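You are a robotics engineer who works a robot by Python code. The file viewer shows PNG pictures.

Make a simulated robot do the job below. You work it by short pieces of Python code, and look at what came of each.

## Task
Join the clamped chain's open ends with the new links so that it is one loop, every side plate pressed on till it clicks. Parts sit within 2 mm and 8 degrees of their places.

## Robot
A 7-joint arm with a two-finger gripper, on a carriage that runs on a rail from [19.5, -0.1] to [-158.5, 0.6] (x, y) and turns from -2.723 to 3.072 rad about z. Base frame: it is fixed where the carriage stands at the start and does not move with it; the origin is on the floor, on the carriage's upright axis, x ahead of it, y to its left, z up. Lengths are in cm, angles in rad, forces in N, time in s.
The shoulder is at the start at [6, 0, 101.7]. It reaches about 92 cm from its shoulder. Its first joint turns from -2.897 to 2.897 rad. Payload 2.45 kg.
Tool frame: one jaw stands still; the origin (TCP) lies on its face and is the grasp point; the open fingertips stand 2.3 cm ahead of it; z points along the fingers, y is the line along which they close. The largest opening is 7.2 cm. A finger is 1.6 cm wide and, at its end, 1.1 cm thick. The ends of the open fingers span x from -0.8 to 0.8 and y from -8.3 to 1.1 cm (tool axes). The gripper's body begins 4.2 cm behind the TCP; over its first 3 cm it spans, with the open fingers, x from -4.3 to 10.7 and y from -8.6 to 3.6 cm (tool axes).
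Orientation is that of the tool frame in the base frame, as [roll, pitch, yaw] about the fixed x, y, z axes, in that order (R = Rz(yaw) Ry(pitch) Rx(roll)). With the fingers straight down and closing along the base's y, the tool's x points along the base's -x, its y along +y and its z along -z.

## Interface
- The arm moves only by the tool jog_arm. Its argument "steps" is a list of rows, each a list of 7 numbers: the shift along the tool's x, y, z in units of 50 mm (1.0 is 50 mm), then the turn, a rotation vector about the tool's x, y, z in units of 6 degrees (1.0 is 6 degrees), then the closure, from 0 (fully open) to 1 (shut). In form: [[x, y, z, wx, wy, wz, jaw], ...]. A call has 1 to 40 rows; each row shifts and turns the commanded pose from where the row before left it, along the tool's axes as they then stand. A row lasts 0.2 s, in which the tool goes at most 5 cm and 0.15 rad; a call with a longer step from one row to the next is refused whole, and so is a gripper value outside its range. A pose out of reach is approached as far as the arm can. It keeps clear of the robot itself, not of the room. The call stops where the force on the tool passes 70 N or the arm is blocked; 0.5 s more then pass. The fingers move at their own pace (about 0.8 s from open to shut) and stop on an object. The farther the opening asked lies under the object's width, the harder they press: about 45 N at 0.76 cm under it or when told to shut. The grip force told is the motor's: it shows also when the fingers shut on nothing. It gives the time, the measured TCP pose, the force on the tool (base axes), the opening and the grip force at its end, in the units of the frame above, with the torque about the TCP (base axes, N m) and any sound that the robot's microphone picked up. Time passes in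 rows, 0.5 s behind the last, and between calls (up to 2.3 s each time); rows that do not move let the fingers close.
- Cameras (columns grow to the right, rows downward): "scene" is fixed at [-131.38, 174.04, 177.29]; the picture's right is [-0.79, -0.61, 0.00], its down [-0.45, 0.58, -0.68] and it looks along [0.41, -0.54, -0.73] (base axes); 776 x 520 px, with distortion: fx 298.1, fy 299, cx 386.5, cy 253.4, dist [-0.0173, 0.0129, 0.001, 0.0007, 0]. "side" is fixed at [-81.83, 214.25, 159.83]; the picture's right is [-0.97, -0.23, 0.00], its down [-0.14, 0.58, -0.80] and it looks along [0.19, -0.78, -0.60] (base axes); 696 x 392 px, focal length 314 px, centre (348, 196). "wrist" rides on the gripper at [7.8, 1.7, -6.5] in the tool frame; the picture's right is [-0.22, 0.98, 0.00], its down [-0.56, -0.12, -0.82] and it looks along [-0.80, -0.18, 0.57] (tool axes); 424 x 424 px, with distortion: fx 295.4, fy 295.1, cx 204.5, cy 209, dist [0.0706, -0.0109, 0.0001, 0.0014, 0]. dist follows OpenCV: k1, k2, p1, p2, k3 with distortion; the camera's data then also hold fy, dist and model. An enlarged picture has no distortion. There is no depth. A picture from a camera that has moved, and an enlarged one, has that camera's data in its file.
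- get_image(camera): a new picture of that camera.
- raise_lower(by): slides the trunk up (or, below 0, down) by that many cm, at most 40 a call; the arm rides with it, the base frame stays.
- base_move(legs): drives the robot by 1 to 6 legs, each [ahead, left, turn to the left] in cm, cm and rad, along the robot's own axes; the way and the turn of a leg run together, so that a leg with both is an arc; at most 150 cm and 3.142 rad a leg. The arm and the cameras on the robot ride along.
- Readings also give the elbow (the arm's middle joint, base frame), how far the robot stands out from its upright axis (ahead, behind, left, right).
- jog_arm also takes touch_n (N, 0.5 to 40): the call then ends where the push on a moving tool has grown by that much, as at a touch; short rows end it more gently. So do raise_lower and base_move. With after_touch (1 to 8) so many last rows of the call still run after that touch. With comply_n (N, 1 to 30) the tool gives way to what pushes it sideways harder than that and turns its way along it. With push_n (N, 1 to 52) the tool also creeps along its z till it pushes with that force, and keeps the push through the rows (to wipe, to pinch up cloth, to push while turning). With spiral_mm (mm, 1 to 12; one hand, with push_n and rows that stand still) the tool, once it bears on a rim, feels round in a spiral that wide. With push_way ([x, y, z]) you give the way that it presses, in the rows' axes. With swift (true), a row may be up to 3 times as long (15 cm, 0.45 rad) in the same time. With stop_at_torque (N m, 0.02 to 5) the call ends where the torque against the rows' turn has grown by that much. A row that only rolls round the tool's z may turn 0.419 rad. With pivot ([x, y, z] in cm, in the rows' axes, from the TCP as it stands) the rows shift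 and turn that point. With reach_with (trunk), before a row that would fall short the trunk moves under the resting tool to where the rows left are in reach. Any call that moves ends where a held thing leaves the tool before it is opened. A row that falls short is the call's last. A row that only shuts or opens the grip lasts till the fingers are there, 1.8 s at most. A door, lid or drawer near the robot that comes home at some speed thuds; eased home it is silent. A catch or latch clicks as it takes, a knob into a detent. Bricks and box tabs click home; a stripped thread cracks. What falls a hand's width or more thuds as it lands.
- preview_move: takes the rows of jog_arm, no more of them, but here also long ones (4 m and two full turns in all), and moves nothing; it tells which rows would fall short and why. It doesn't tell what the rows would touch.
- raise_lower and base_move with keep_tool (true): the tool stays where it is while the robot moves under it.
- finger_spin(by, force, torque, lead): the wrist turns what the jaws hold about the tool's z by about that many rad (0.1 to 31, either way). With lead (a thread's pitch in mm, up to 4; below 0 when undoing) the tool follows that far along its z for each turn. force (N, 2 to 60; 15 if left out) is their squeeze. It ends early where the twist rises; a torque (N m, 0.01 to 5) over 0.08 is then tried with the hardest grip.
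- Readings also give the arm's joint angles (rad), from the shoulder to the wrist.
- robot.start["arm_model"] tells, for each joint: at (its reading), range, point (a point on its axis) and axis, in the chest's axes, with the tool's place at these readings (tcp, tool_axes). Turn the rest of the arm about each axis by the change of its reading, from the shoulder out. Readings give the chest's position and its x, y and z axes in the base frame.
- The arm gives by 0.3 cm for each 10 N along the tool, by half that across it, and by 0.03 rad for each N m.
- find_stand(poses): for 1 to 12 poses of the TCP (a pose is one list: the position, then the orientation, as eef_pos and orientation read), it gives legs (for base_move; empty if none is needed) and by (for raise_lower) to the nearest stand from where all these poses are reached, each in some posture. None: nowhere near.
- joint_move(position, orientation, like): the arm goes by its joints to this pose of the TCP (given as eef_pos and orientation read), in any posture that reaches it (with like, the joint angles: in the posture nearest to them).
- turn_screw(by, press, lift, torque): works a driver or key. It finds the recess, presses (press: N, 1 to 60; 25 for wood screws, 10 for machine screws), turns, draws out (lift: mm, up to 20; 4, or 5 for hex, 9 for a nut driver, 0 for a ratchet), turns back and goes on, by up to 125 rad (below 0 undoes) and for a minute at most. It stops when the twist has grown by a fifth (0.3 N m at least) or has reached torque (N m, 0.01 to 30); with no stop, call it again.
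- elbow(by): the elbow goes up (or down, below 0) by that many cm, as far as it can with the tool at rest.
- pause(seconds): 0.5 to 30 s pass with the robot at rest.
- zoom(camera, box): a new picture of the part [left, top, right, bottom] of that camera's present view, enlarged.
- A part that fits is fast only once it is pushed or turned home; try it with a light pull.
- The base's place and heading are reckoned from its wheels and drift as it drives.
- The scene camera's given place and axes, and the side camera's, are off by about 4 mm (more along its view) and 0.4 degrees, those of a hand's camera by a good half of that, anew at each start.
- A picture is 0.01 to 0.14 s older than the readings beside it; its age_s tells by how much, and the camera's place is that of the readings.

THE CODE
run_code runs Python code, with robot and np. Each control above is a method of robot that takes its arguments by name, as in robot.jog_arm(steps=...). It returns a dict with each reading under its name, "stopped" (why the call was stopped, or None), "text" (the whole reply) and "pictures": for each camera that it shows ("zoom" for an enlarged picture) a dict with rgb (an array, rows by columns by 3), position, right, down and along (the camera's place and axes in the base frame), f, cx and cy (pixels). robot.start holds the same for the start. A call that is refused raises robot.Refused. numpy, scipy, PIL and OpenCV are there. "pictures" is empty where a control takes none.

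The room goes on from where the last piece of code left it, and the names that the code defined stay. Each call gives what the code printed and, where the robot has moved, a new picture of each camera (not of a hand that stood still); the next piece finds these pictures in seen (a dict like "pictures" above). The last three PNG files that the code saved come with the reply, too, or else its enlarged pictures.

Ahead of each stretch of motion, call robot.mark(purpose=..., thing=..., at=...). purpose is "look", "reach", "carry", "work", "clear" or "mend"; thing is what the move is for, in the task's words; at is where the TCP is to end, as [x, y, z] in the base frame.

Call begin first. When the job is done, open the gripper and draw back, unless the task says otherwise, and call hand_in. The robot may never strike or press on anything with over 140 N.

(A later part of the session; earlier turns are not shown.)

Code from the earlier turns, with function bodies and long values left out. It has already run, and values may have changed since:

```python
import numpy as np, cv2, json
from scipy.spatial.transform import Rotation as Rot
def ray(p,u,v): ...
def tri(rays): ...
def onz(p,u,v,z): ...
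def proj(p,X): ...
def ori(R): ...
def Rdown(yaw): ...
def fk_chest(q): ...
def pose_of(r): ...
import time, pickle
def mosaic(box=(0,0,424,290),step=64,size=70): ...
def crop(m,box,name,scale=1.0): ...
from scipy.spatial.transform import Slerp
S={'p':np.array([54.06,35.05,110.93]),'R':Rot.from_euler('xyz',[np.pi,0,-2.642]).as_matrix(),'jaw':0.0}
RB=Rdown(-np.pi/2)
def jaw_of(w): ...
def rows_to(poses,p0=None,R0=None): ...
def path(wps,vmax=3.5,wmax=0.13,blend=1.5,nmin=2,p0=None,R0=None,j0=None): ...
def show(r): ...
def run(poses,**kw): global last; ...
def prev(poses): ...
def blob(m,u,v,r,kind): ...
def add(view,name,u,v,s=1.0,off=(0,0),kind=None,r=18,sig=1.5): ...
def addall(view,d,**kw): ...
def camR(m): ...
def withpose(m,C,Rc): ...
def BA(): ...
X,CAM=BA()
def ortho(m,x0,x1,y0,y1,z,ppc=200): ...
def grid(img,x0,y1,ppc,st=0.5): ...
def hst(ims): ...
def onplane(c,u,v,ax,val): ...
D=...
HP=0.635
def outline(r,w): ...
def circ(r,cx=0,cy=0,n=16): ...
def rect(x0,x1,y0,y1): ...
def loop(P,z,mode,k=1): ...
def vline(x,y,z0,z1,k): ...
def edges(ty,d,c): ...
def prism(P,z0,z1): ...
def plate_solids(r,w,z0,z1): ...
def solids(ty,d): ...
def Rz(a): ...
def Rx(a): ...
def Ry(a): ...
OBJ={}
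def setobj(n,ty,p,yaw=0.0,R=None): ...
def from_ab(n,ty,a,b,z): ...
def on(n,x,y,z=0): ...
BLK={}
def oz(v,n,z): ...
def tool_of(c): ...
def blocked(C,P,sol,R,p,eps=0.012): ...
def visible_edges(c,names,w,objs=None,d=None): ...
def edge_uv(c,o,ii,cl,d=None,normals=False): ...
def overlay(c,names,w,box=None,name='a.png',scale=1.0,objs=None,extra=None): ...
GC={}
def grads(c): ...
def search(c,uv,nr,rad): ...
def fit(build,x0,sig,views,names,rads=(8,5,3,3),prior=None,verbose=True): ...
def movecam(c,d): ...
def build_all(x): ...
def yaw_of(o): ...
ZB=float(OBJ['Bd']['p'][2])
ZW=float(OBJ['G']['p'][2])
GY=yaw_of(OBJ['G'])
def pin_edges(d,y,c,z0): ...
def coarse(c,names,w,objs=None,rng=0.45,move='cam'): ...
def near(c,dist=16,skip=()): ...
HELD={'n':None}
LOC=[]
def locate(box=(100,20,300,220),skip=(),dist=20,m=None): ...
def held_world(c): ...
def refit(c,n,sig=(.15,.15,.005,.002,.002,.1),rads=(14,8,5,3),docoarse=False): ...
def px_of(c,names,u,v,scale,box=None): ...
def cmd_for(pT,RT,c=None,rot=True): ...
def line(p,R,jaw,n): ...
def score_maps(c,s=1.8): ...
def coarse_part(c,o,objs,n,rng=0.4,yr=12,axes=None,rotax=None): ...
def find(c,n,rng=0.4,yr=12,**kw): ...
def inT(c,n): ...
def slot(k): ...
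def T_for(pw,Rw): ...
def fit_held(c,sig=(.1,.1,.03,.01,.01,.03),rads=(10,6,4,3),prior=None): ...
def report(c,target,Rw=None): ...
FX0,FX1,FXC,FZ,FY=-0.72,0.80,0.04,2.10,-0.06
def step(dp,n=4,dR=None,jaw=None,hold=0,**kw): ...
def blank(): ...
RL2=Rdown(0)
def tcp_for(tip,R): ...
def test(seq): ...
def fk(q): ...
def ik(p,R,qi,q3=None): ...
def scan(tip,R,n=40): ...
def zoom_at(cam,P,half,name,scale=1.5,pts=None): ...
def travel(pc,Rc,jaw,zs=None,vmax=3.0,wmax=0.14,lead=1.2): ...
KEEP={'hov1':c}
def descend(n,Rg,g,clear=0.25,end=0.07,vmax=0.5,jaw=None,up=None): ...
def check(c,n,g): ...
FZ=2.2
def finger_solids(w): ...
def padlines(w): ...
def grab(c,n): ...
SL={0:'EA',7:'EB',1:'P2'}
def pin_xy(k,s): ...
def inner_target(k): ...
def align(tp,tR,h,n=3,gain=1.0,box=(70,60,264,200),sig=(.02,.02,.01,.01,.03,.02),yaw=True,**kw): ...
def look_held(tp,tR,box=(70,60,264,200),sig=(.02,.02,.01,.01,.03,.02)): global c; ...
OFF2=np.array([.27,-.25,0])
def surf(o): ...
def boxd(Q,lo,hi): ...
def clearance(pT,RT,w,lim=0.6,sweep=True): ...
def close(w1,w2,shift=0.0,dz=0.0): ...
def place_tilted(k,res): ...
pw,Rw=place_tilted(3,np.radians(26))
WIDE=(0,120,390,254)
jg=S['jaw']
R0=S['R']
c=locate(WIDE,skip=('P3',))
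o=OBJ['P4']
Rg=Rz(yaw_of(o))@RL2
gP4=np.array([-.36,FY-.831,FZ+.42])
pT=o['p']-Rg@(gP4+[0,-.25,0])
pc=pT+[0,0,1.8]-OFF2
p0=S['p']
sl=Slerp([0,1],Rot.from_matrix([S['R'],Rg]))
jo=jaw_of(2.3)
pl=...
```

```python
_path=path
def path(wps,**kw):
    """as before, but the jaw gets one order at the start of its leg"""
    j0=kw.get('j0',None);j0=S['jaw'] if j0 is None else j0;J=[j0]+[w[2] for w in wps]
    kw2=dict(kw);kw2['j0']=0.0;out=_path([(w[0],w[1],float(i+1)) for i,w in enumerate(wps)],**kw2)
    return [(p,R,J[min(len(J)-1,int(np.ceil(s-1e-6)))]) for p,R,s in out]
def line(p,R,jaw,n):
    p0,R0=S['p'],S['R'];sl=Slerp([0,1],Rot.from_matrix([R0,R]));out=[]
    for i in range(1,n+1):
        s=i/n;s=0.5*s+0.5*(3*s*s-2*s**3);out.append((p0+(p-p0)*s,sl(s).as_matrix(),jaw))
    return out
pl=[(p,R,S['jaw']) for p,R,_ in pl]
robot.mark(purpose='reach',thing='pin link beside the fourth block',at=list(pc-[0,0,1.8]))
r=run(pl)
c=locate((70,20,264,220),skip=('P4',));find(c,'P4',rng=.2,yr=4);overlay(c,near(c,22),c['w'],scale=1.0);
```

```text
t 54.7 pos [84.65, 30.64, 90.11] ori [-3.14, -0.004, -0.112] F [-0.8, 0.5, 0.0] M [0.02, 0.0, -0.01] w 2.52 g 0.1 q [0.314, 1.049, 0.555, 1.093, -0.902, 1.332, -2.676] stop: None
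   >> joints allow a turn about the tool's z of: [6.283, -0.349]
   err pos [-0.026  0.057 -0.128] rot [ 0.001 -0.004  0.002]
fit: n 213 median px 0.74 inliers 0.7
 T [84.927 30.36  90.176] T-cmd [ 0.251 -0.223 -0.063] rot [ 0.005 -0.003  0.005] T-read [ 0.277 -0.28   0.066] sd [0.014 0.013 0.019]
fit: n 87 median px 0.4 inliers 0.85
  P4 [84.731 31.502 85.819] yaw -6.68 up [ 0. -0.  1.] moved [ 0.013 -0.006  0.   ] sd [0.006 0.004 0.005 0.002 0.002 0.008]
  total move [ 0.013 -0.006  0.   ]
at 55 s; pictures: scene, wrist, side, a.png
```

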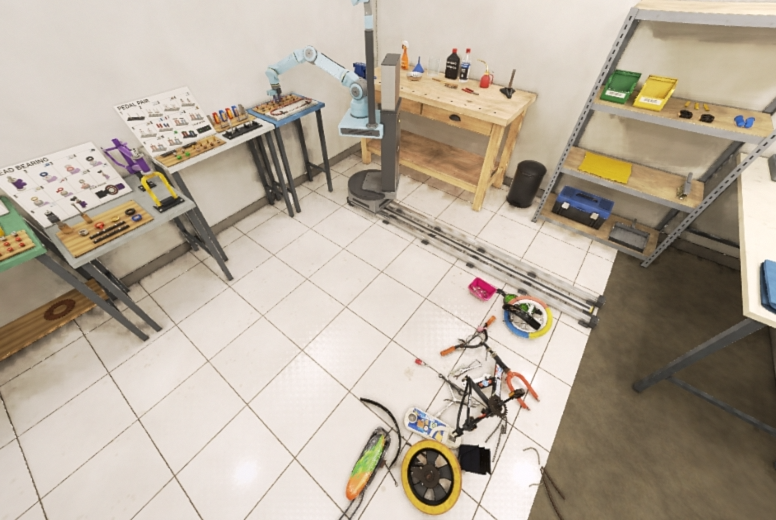

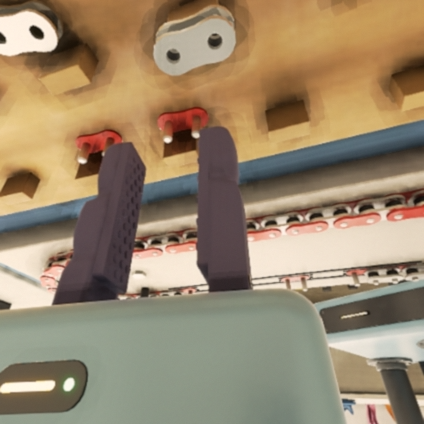

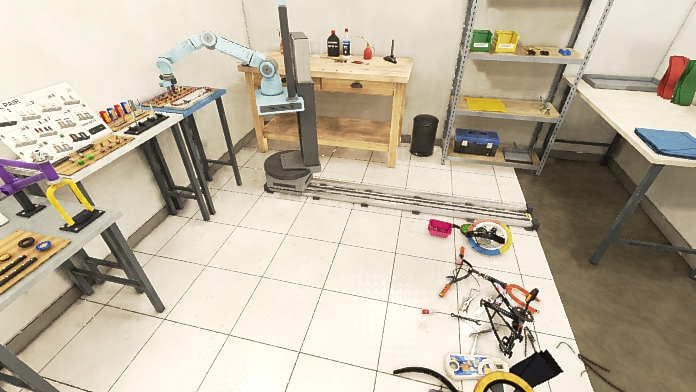

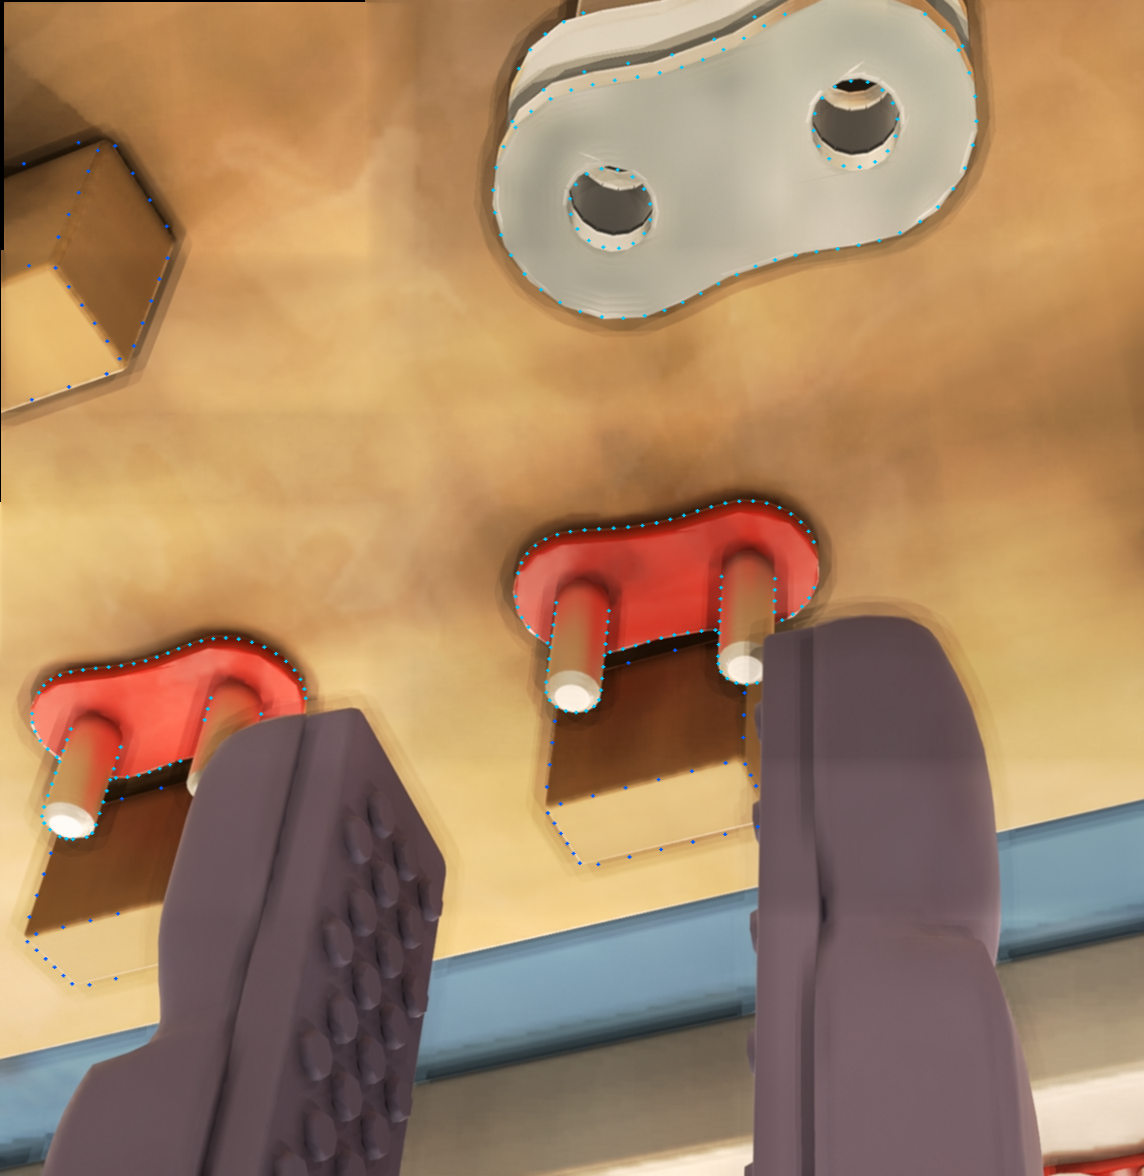

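```python
KEEP['p4hov']=c
Rg=Rz(yaw_of(OBJ['P4']))@RL2
r=descend('P4',Rg,gP4,clear=.25,end=.06)
c=locate((70,20,264,220),skip=('P4',));find(c,'P4',rng=.15,yr=4);q,Rr=check(c,'P4',gP4)
assert abs(q[0]-gP4[0])<.2 and -.25<q[1]-gP4[1]<.03 and abs(q[2]-gP4[2])<.15
r=close(1.9,1.2)
c=locate((70,20,264,220),skip=('P4',));find(c,'P4',rng=.2,yr=6,sig=(.1,.1,.02,.02,.03,.05));check(c,'P4',gP4);overlay(c,near(c,22),c['w'],scale=1.0);
```

```text
t 56.8 pos [84.62, 30.8, 88.54] ori [-3.14, -0.004, -0.112] F [0.1, 0.1, 0.2] M [-0.05, -0.01, 0.0] w 2.52 g 0.1 q [0.311, 1.072, 0.55, 1.1, -0.902, 1.297, -2.655] stop: None
   >> joints allow a turn about the tool's z of: [6.283, -0.349]
   err pos [-0.107  0.062  0.039] rot [ 0.001 -0.004  0.005]
fit: n 201 median px 0.9 inliers 0.64
 T [84.929 30.516 88.428] T-cmd [ 0.202 -0.223 -0.074] rot [ 0.007 -0.007  0.007] T-read [ 0.309 -0.284 -0.112] sd [0.011 0.011 0.014]
fit: n 70 median px 0.4 inliers 0.77
  P4 [84.74  31.543 85.819] yaw -6.58 up [ 0. -0.  1.] moved [ 0.018 -0.009  0.   ] sd [0.007 0.005 0.005 0.002 0.002 0.009]
  total move [0.008 0.041 0.   ]
  in tool [-0.317 -0.979  2.615] minus grip [ 0.043 -0.088 -0.005]
t 57.9 pos [84.63, 30.79, 88.55] ori [-3.14, -0.004, -0.112] F [0.2, -0.6, 0.1] M [0.0, -0.01, -0.01] w 1.52 g 17.4 q [0.311, 1.072, 0.55, 1.1, -0.902, 1.297, -2.655] stop: None
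   >> mean force: [0.03, 0.12, -0.01]
   >> joints allow a turn about the tool's z of: [6.283, -0.349]
   err pos [-0.097  0.052  0.049] rot [ 0.001 -0.004  0.005]
fit: n 252 median px 0.79 inliers 0.66
 T [84.934 30.497 88.44 ] T-cmd [ 0.206 -0.242 -0.061] rot [ 0.007 -0.006  0.007] T-read [ 0.304 -0.293 -0.11 ] sd [0.011 0.01  0.014]
fit: n 45 median px 0.42 inliers 0.93
  P4 [84.665 31.47  85.822] yaw -6.53 up [ 0.005 -0.001  1.   ] moved [ 0.005 -0.014  0.003] sd [0.017 0.012 0.019 0.011 0.012 0.013]
  total move [-0.075 -0.074  0.003]
  in tool [-0.387 -0.917  2.624] minus grip [-0.027 -0.026  0.004]
at 58 s; pictures: scene, wrist, side, a.png
```

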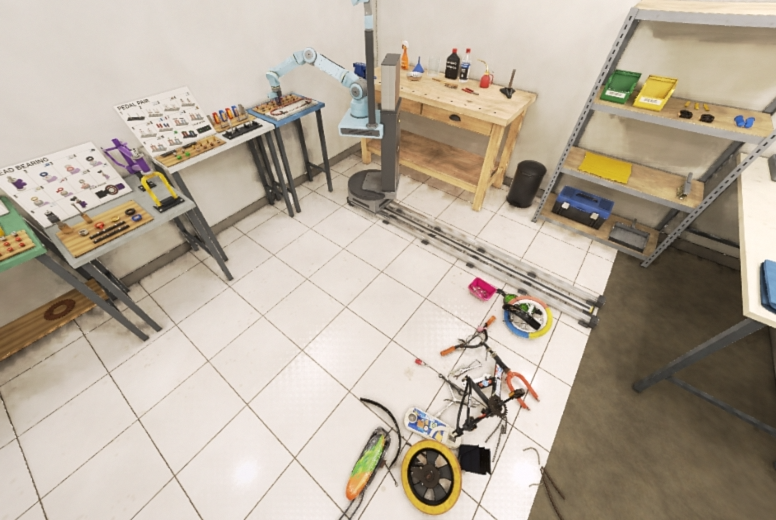

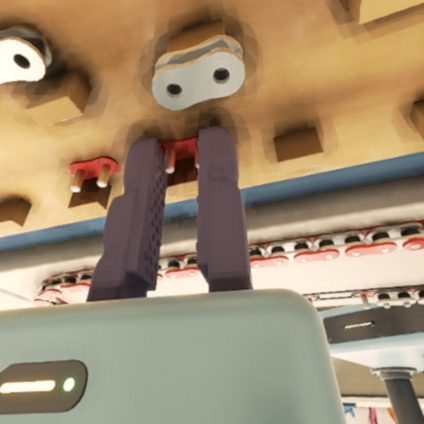

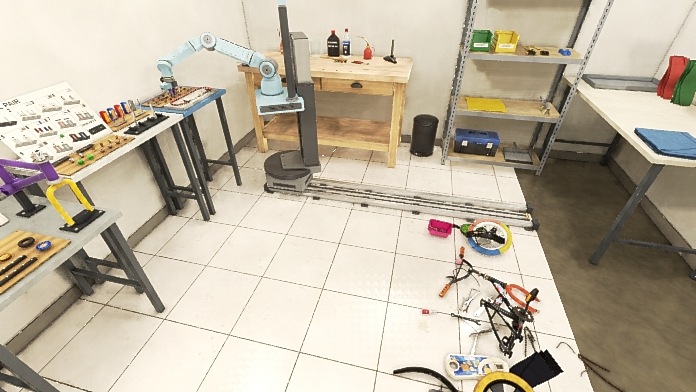

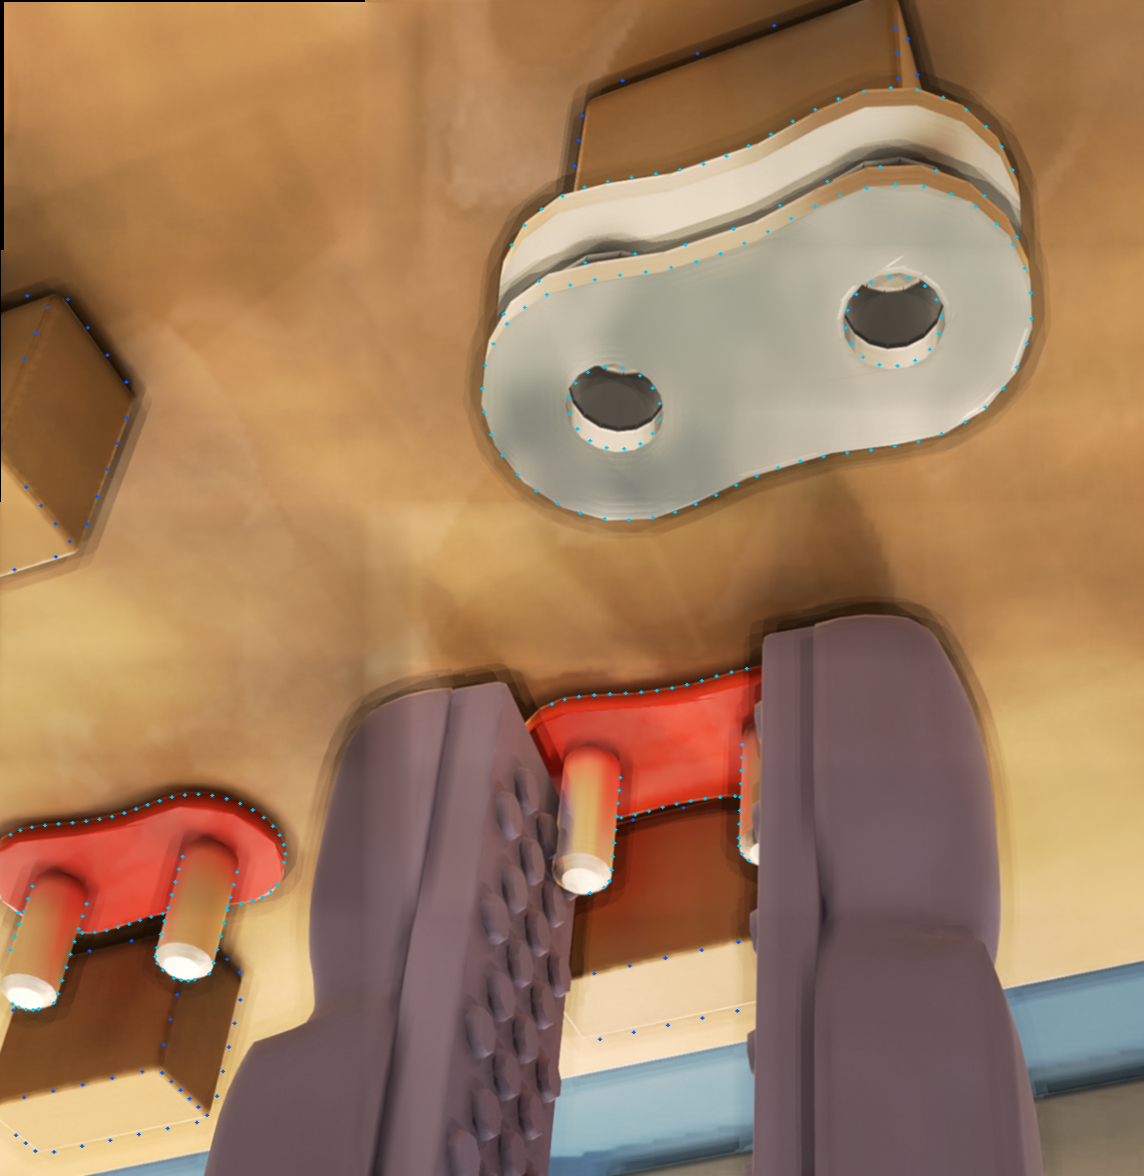

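```python
KEEP['p4grip']=c
def edges_block(d):
    o=rect(-d['bx'],d['bx'],-d['by'],d['by']);b=0.012
    return np.vstack([loop(rect(-d['bx']+b,d['bx']-b,-d['by']+b,d['by']-b),d['bh']-b,0,6),loop(o,0,-1,4)]+[vline(x-b*np.sign(x),y-b*np.sign(y),0.1,d['bh']-.1,5) for x,y in o])
_edges=edges
def edges(ty,d,c): return edges_block(d) if ty=='block' else _edges(ty,d,c)
VW={'m1':CAM['m1'],'m2':CAM['m2'],'m3':CAM['m3'],**{k:v for k,v in KEEP.items() if k!='g_l2'}};WV={k:v.get('w',7.2) for k,v in VW.items()}
def grads(c):
    k=id(c['rgb'])
    if k not in GC:
        if len(GC)>11: GC.pop(next(iter(GC)))
        GC[k]=(c['rgb'],cv2.GaussianBlur(np.sqrt(c['rgb'].astype(np.float32)+10)*16,(0,0),1.0))
    return GC[k][1]
STAT=['P5','P6','I1','I2','I4','I5','I6','I7']+[f'S{i}' for i in range(1,9)];DK2=['bx','by','bh','ro','wo','ri','wi','hi','rh','t','hp','rp']
O1={n:dict(o) for n,o in OBJ.items()};D1=dict(D);VK=list(VW)
def build2(x):
    k=0;cams={}
    for v in VK: cams[v]=movecam(VW[v],x[k:k+6]);k+=6
    d=dict(D1);d.update({n:D1[n]+x[k+i] for i,n in enumerate(DK2)});k+=len(DK2);b=x[k:k+6];k+=6
    objs={n:O1[n] for n in('G','EA','EB','IA','IB','SA','SB')}
    B=dict(ty='none',p=O1['Bd']['p']+b[:3],R=Rz(b[3])@O1['Bd']['R']);objs['Bd']=B
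    for n,(i,j) in BLK.items(): objs[n]=dict(ty='block',p=B['p']+B['R']@[i*(4.747+b[4]),j*(4.702+b[5]),0],R=B['R'])
    for n in STAT:
        o=O1[n];q=x[k:k+3];k+=3;objs[n]=dict(ty=o['ty'],p=o['p']+[q[0],q[1],b[2]+((d['bh']-D1['bh']) if o['p'][2]>ZB+1.2 else 0)],R=Rz(q[2])@o['R'])
    return cams,objs,d
sig=([.05]*3+[.002]*3)*len(VK)+[.04]*len(DK2)+[.02,.02,.02,.002,.04,.02]+[.08,.08,.05]*len(STAT)
t0=time.time();xb,info=fit(build2,np.zeros(len(sig)),sig,WV,['G','EA','EB']+list(BLK)+STAT,rads=(9,6,4,3));print(time.time()-t0)
cams,objs,d=build2(xb);k=6*len(VK);print({n:round(float(d[n]),3) for n in DK2});print(xb[:k].reshape(-1,6));print(xb[k+len(DK2):][:6]);print(xb[k+len(DK2)+6:].reshape(-1,3).T)
blank()
```

```text
fit: n 5081 median px 0.39 inliers 0.87
12.442557573318481
{'bx': 0.346, 'by': 0.808, 'bh': 1.401, 'ro': 0.518, 'wo': 0.442, 'ri': 0.584, 'wi': 0.497, 'hi': 0.774, 'rh': 0.212, 't': 0.145, 'hp': 1.205, 'rp': 0.195}
[[ 0.    -0.007 -0.007  0.    -0.     0.   ]
 [-0.002  0.002 -0.009  0.    -0.    -0.   ]
 [ 0.002  0.003  0.012 -0.    -0.     0.   ]
 [-0.003  0.013 -0.024 -0.    -0.    -0.001]
 [ 0.013  0.01  -0.001  0.     0.     0.   ]
 [ 0.     0.01  -0.015 -0.    -0.     0.   ]
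 [-0.001 -0.007 -0.001  0.     0.    -0.   ]
 [ 0.002 -0.006 -0.001 -0.     0.001 -0.   ]
 [-0.004 -0.004 -0.003 -0.     0.001 -0.001]]
[-0.009 -0.002  0.    -0.001 -0.002  0.001]
[[-0.004 -0.002 -0.002  0.004 -0.006  0.003  0.001  0.006  0.002  0.001 -0.002  0.006 -0.006 -0.005 -0.011 -0.009]
 [-0.     0.002 -0.     0.012 -0.005  0.006  0.009  0.011  0.007  0.006 -0.     0.005 -0.003 -0.001 -0.003 -0.007]
 [ 0.001  0.    -0.004 -0.001  0.    -0.003 -0.001 -0.004  0.001 -0.001 -0.003  0.002  0.002  0.001 -0.004 -0.004]]
at 58 s; pictures: a.png
```

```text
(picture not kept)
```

```python
D.update({n:float(d[n]) for n in DK2});OBJ.update({n:objs[n] for n in list(BLK)+STAT+['Bd']});KEEP={}
c=withpose(c,cams['p4grip']['position'],camR(cams['p4grip']));refit(c,'P4',sig=(.05,.05,.005,.005,.005,.03),rads=(5,3));grab(c,'P4');print(HELD)
def carry(tp,tR,h,off,away=(0,0),zs=None,vmax=2.6,thing='',up=1.3):
    pT,RT=T_for(np.array(tp)+[0,0,h],tR);pc=pT-off;p0=S['p'];jg=S['jaw'];a=np.r_[away,0]
    drop=(LOC[-1]['p']-OBJ[HELD['n']]['p'])[2]
    zs=89.35+drop if zs is None else zs;zs=max(zs,pc[2]);u=np.r_[(pc-p0)[:2],0];u/=np.linalg.norm(u)
    wp=[(p0+a+[0,0,up],S['R'],jg),(np.r_[(p0+a)[:2],max(zs,p0[2]+up+.3)]+u*.7,S['R'],jg),(np.r_[pc[:2],zs]-u*2.2,RT,jg),(pc,RT,jg)]
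    pl=path(wp,vmax=vmax,blend=.7);r=robot.preview_move(steps=rows_to(pl));assert r['text'].startswith('every'),r['text']
    robot.mark(purpose='carry',thing=thing,at=[float(v) for v in pc-[0,0,h]]);return run(pl)
tp,tR=slot(5),OBJ['G']['R']
r=carry(tp,tR,1.0,np.array([.25,-.28,-.03]),away=(.2,0),thing='pin link to the fifth pocket')
GBOX=(10,60,330,194)
e,w=look_held(tp,tR,GBOX,sig=(.03,.03,.01,.01,.03,.03));overlay(c,near(c,22),c['w'],scale=.8);
```

```text
fit: n 45 median px 0.43 inliers 0.89
  P4 [84.655 31.469 85.822] yaw -6.66 up [ 0.005 -0.001  1.   ] moved [-0.01  -0.001  0.   ] sd [0.007 0.006 0.005 0.005 0.005 0.011]
{'n': 'P4', 'ty': 'pin', 'p': array([-0.389, -0.919,  2.625]), 'R': array([[ 1.   ,  0.006,  0.01 ],
       [ 0.006, -1.   , -0.007],
       [ 0.01 ,  0.007, -1.   ]])}
t 60.5 pos [67.24, 32.82, 90.54] ori [-3.135, -0.009, 0.003] F [-0.6, 0.3, -0.2] M [-0.02, -0.01, -0.05] w 1.52 g 17.7 q [0.307, 0.761, 0.618, 1.775, -0.841, 0.918, -2.274] stop: None
   >> joints allow a turn about the tool's z of: [6.283, -0.873]
   err pos [-0.071  0.037  0.06 ] rot [-0.001  0.001  0.001]
fit: n 417 median px 0.61 inliers 0.8
 T [67.544 32.498 90.453] T-cmd [ 0.233 -0.285 -0.027] rot [ 0.005 -0.002  0.   ] T-read [ 0.304 -0.322 -0.087] sd [0.024 0.028 0.023]
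fit: n 41 median px 0.7 inliers 0.87
  held [-0.389 -0.924  2.625] d [ 0.001 -0.006  0.    -0.     0.024  0.013] sd [0.011 0.009 0.01  0.008 0.015 0.014]
  PART-TARGET [-0.011  0.014  1.007] rot deg [ 0.288 -1.492 -0.723]
at 60 s; pictures: scene, wrist, side, a.png
```

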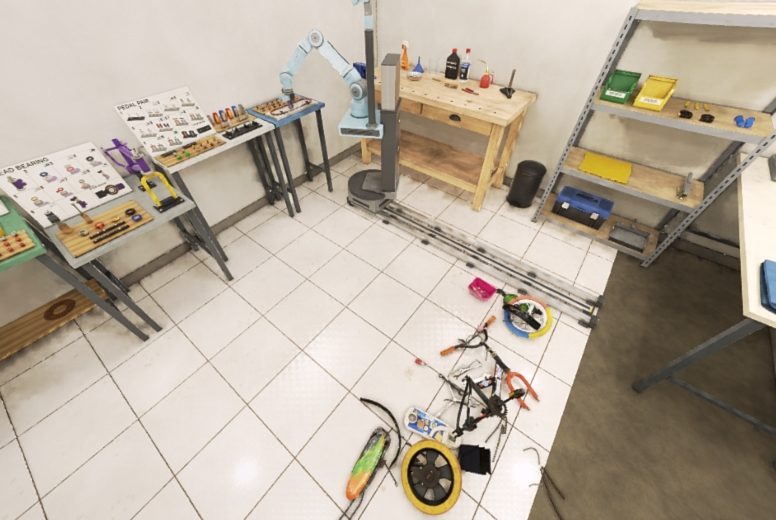

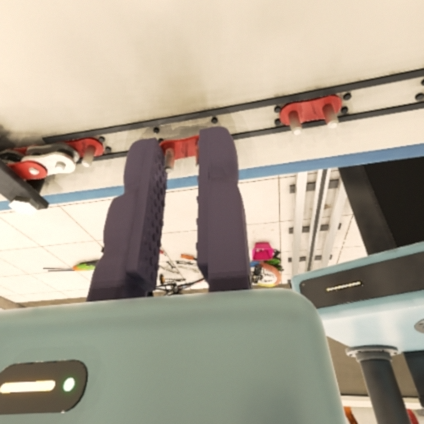

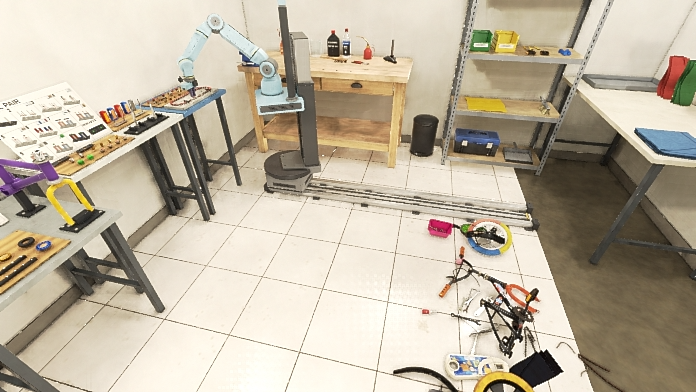

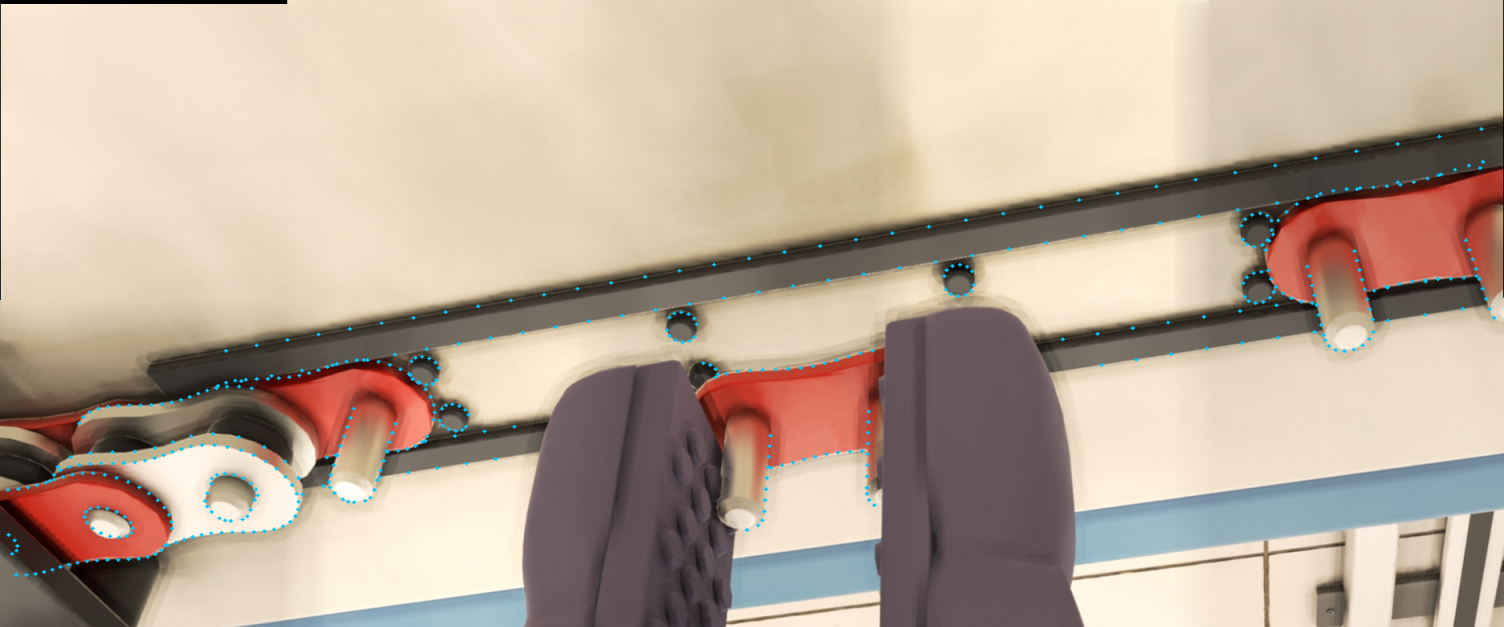

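```python
def corr(e):
    """the arm overshoots small moves by about 0.03 cm"""
    e=np.array(e[:2]);return -np.sign(e)*np.maximum(np.abs(e)-.035,.45*np.abs(e))
def lower(tp,tR,h,n=3,box=None,sig=(.015,.015,.008,.005,.008,.015),hold=0,yawtol=.012,lat=True):
    e,w=report(c,tp,tR);dR=Rz(-w[2]) if abs(w[2])>yawtol else None;d=np.r_[corr(e)*(1 if lat else 0),0]
    if dR is not None: arm=OBJ[HELD['n']]['p']-LOC[-1]['p'];d=d+arm-dR@arm
    R=S['R'] if dR is None else dR@S['R'];p0=S['p'].copy();pl=[]
    for i in range(1,n+1):
        s=i/n;s=.5*s+.5*(3*s*s-2*s**3);pl.append((p0+d+[0,0,(h-e[2])*s],R,S['jaw']))
    r=run(pl+[pl[-1]]*hold);return look_held(tp,tR,box or GBOX,sig)
e,w=lower(tp,tR,.2,n=4)
e,w=lower(tp,tR,-.01,n=3,hold=2)
overlay(c,near(c,22),c['w'],box=(600,550,1500,1100),scale=1.5);
```

```text
PART-TARGET [-0.011  0.014  1.007] rot deg [ 0.288 -1.492 -0.723]
t 61.5 pos [67.34, 32.73, 89.69] ori [-3.135, -0.009, 0.018] F [-0.4, 0.1, 0.2] M [0.0, 0.0, -0.03] w 1.52 g 17.5 q [0.304, 0.775, 0.613, 1.778, -0.852, 0.901, -2.274] stop: None
   >> joints allow a turn about the tool's z of: [6.283, -0.873]
   err pos [ 0.012 -0.051  0.017] rot [-0.001  0.001  0.003]
fit: n 358 median px 0.7 inliers 0.8
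 T [67.618 32.452 89.61 ] T-cmd [ 0.29  -0.329 -0.062] rot [ 0.005 -0.001  0.003] T-read [ 0.278 -0.278 -0.08 ] sd [0.022 0.03  0.023]
fit: n 39 median px 0.55 inliers 0.76
  held [-0.393 -0.925  2.624] d [-0.004 -0.001 -0.001  0.    -0.002 -0.005] sd [0.008 0.007 0.007 0.005 0.007 0.01 ]
  PART-TARGET [ 0.042 -0.038  0.165] rot deg [ 0.285 -1.325  0.42 ]
  PART-TARGET [ 0.042 -0.038  0.165] rot deg [ 0.285 -1.325  0.42 ]
t 62.6 pos [67.29, 32.83, 89.5] ori [-3.135, -0.009, 0.018] F [0.3, -1.5, 2.2] M [-0.04, -0.02, 0.03] w 1.52 g 17.7 q [0.3, 0.777, 0.611, 1.78, -0.852, 0.897, -2.267] stop: None
   >> mean force: [0.66, -0.09, 1.69]
   >> joints allow a turn about the tool's z of: [6.283, -0.873]
   err pos [-0.019  0.031  0.002] rot [-0.001  0.001  0.003]
fit: n 345 median px 0.7 inliers 0.78
 T [67.56  32.509 89.441] T-cmd [ 0.251 -0.29  -0.057] rot [ 0.004 -0.003  0.002] T-read [ 0.27  -0.321 -0.059] sd [0.022 0.03  0.023]
fit: n 35 median px 0.39 inliers 0.76
  held [-0.397 -0.927  2.623] d [-0.005 -0.002 -0.001 -0.    -0.001 -0.003] sd [0.008 0.007 0.007 0.005 0.007 0.01 ]
  PART-TARGET [-0.016  0.02  -0.004] rot deg [ 0.249 -1.391  0.555]
at 63 s; pictures: scene, wrist, side, a.png
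```

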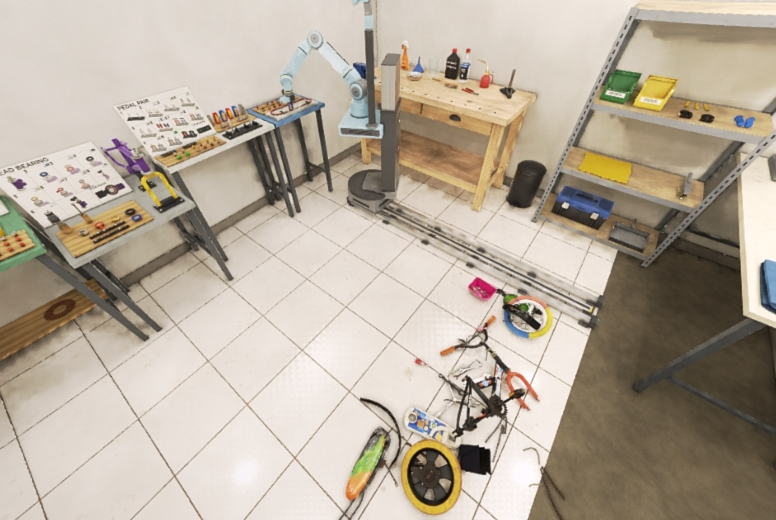

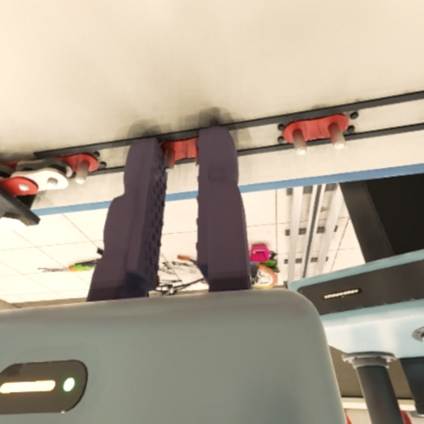

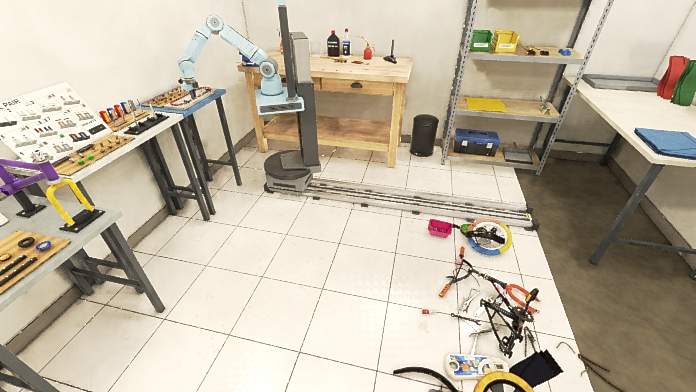

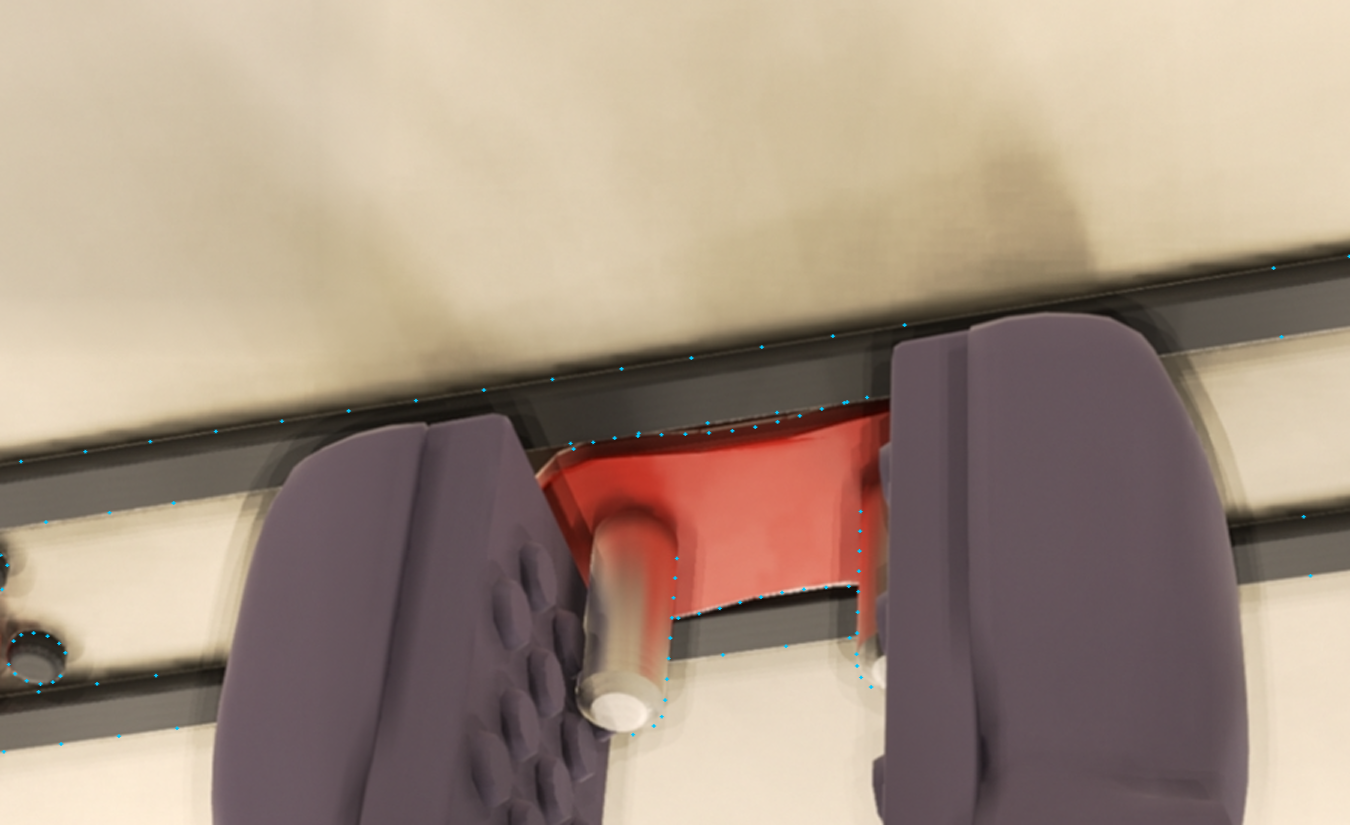

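```python
def release(w,back=.3,up=1.8,thing='',wait=0):
    p0=S['p'].copy();R0=S['R'];jo=jaw_of(w);y=R0[:,1];z=np.array([0,0,1.])
    robot.mark(purpose='clear',thing=thing,at=[float(v) for v in p0+y*back+z*up])
    r=run([(p0,R0,jo)]*(1+wait)+[(p0+y*back*.45+z*.02,R0,jo),(p0+y*back+z*.15,R0,jo),(p0+y*back+z*up*.4,R0,jo),(p0+y*back+z*up*.8,R0,jo),(p0+y*back+z*up,R0,jo)]);HELD['n']=None;return r
def verify_pin(n,k,box):
    global c
    setobj(n,'pin',slot(k),GY);c=locate(box,skip=(n,));find(c,n,rng=.2,yr=4,sig=(.1,.1,.02,.03,.03,.05));print('  off the pocket by',OBJ[n]['p']-slot(k))
    setobj(n,'pin',np.r_[OBJ[n]['p'][:2],ZW],yaw_of(OBJ[n]));refit(c,n,rads=(4,3));SL[k]=n
r=release(2.3,thing='pin link in the fifth pocket')
verify_pin('P4',5,GBOX);overlay(c,near(c,22),c['w'],scale=.8);
```

```text
t 64.7 pos [67.21, 32.54, 91.23] ori [-3.134, -0.009, 0.018] F [0.9, -0.2, -0.1] M [0.01, 0.01, -0.02] w 2.33 g 0.0 q [0.319, 0.745, 0.628, 1.778, -0.838, 0.932, -2.302] stop: None
   >> joints allow a turn about the tool's z of: [6.283, -0.873]
   err pos [-0.104  0.041 -0.066] rot [0.    0.001 0.003]
fit: n 483 median px 0.63 inliers 0.81
 T [67.52  32.213 91.226] T-cmd [ 0.206 -0.286 -0.069] rot [ 0.005 -0.004  0.002] T-read [ 0.31  -0.327 -0.004] sd [0.025 0.027 0.022]
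fit: n 87 median px 0.42 inliers 0.86
  P4 [67.191 33.499 86.827] yaw -0.95 up [ 0.008 -0.003  1.   ] moved [-0.005 -0.001 -0.001] sd [0.014 0.007 0.018 0.007 0.011 0.01 ]
  total move [-0.005  0.059 -0.001]
  off the pocket by [-0.005  0.059 -0.001]
fit: n 85 median px 0.47 inliers 0.88
  P4 [67.193 33.498 86.828] yaw -0.86 up [ 0. -0.  1.] moved [ 0.002 -0.001  0.   ] sd [0.006 0.004 0.005 0.002 0.002 0.009]
at 65 s; pictures: scene, wrist, side, a.png
```

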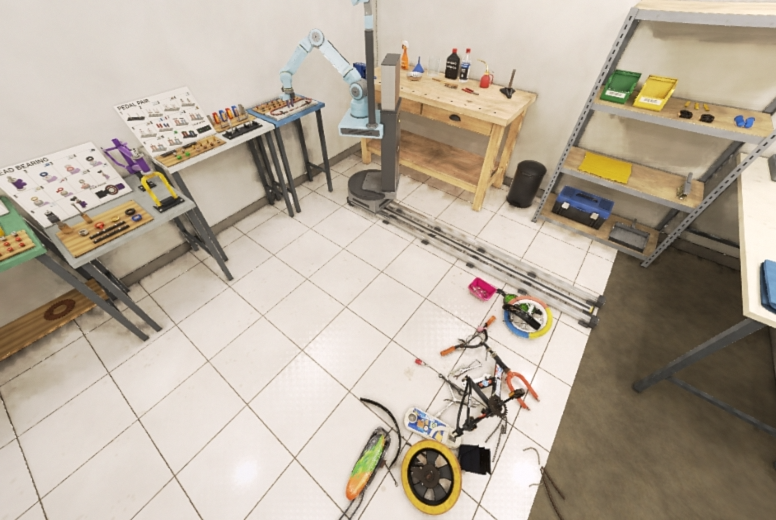

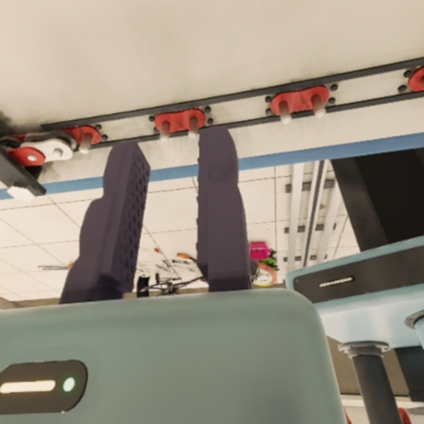

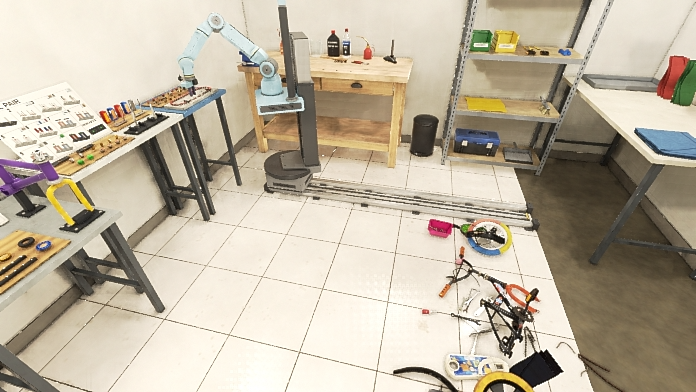

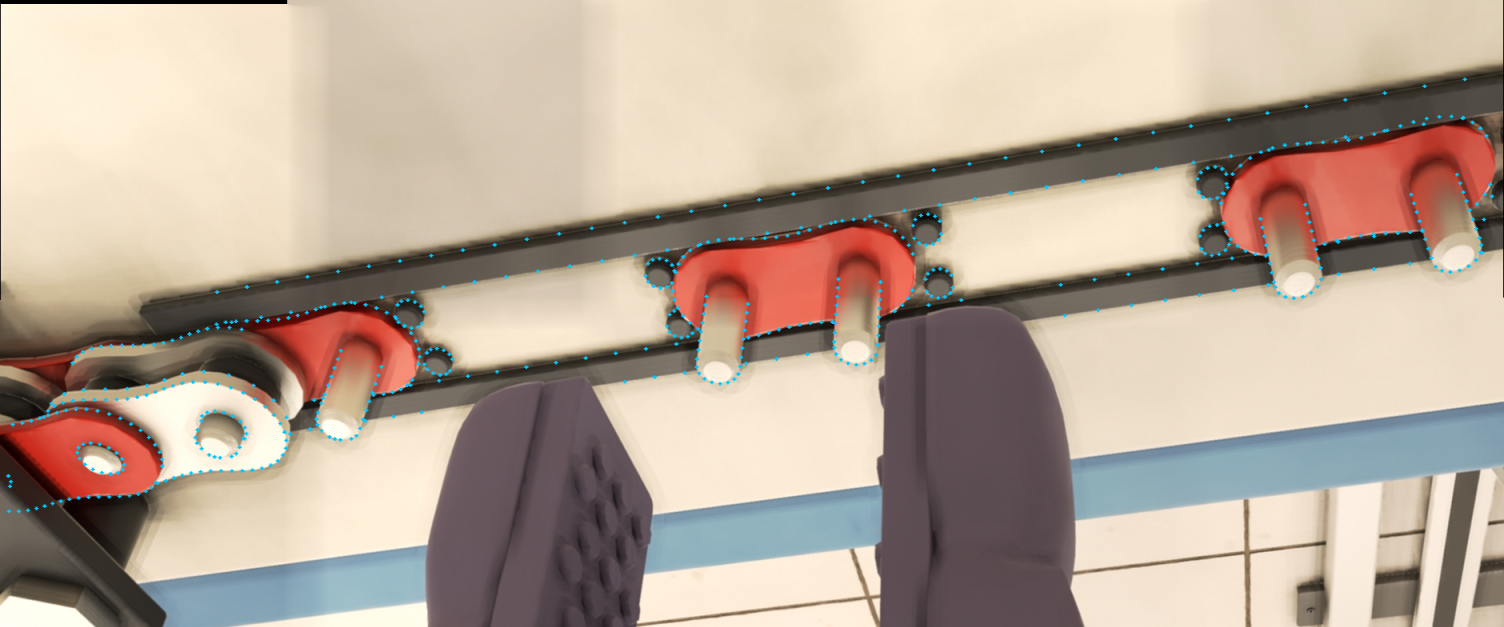

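```python
def off_for(R): return np.array([.225,-.115,-.03])+R@np.array([.035,.165,0])
def hover(n,Rg,g,w,h=1.7,clear=.3,thing='',box=(100,20,290,214),zs=91.9,rng=.25,wmax=.14):
    global c
    o=OBJ[n];pT=o['p']-Rg@(g+[0,-clear,0]);print('clearance',clearance(pT,Rg,w));pc=pT+[0,0,h]-off_for(Rg)
    pl=travel(pc,Rg,jaw_of(w),zs=max(zs,pc[2]),wmax=wmax);r=robot.preview_move(steps=rows_to(pl));assert r['text'].startswith('every'),r['text']
    robot.mark(purpose='reach',thing=thing,at=[float(v) for v in pc-[0,0,h]]);run(pl)
    c=locate(box,skip=(n,));return find(c,n,rng=rng,yr=6)
gPx=np.array([FXC,FY-.196,FZ+.42])
Rg=Rz(yaw_of(OBJ['P1']))@RB
hover('P1',Rg,gPx,1.3,thing='free-standing pin link');overlay(c,near(c,22),c['w'],scale=1.0);
```

```text
clearance [('a2', 'fix', 0.47), ('b2', 'mov', 0.45), ('P1', 'fix', 0.27), ('P1', 'mov', 0.39)]
t 67.9 pos [85.02, 20.65, 90.16] ori [-3.139, -0.001, -1.499] F [0.0, 0.2, 1.2] M [0.04, 0.01, 0.01] w 1.3 g 0.2 q [0.372, 0.925, 0.305, 1.278, -0.607, 1.15, -1.473] stop: None
   >> joints allow a turn about the tool's z of: [6.283, -1.745]
   err pos [ 0.003 -0.054 -0.009] rot [-0.001 -0.003  0.001]
fit: n 151 median px 0.62 inliers 0.79
 T [85.071 20.572 90.098] T-cmd [ 0.055 -0.132 -0.071] rot [-0.004 -0.006  0.   ] T-read [ 0.051 -0.078 -0.062] sd [0.017 0.014 0.02 ]
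fit: n 84 median px 0.38 inliers 0.93
  P1 [85.647 20.547 85.819] yaw 4.09 up [0. 0. 1.] moved [ 0.    -0.005  0.   ] sd [0.003 0.006 0.005 0.002 0.002 0.005]
  total move [0.01  0.005 0.   ]
at 68 s; pictures: scene, wrist, side, a.png
```

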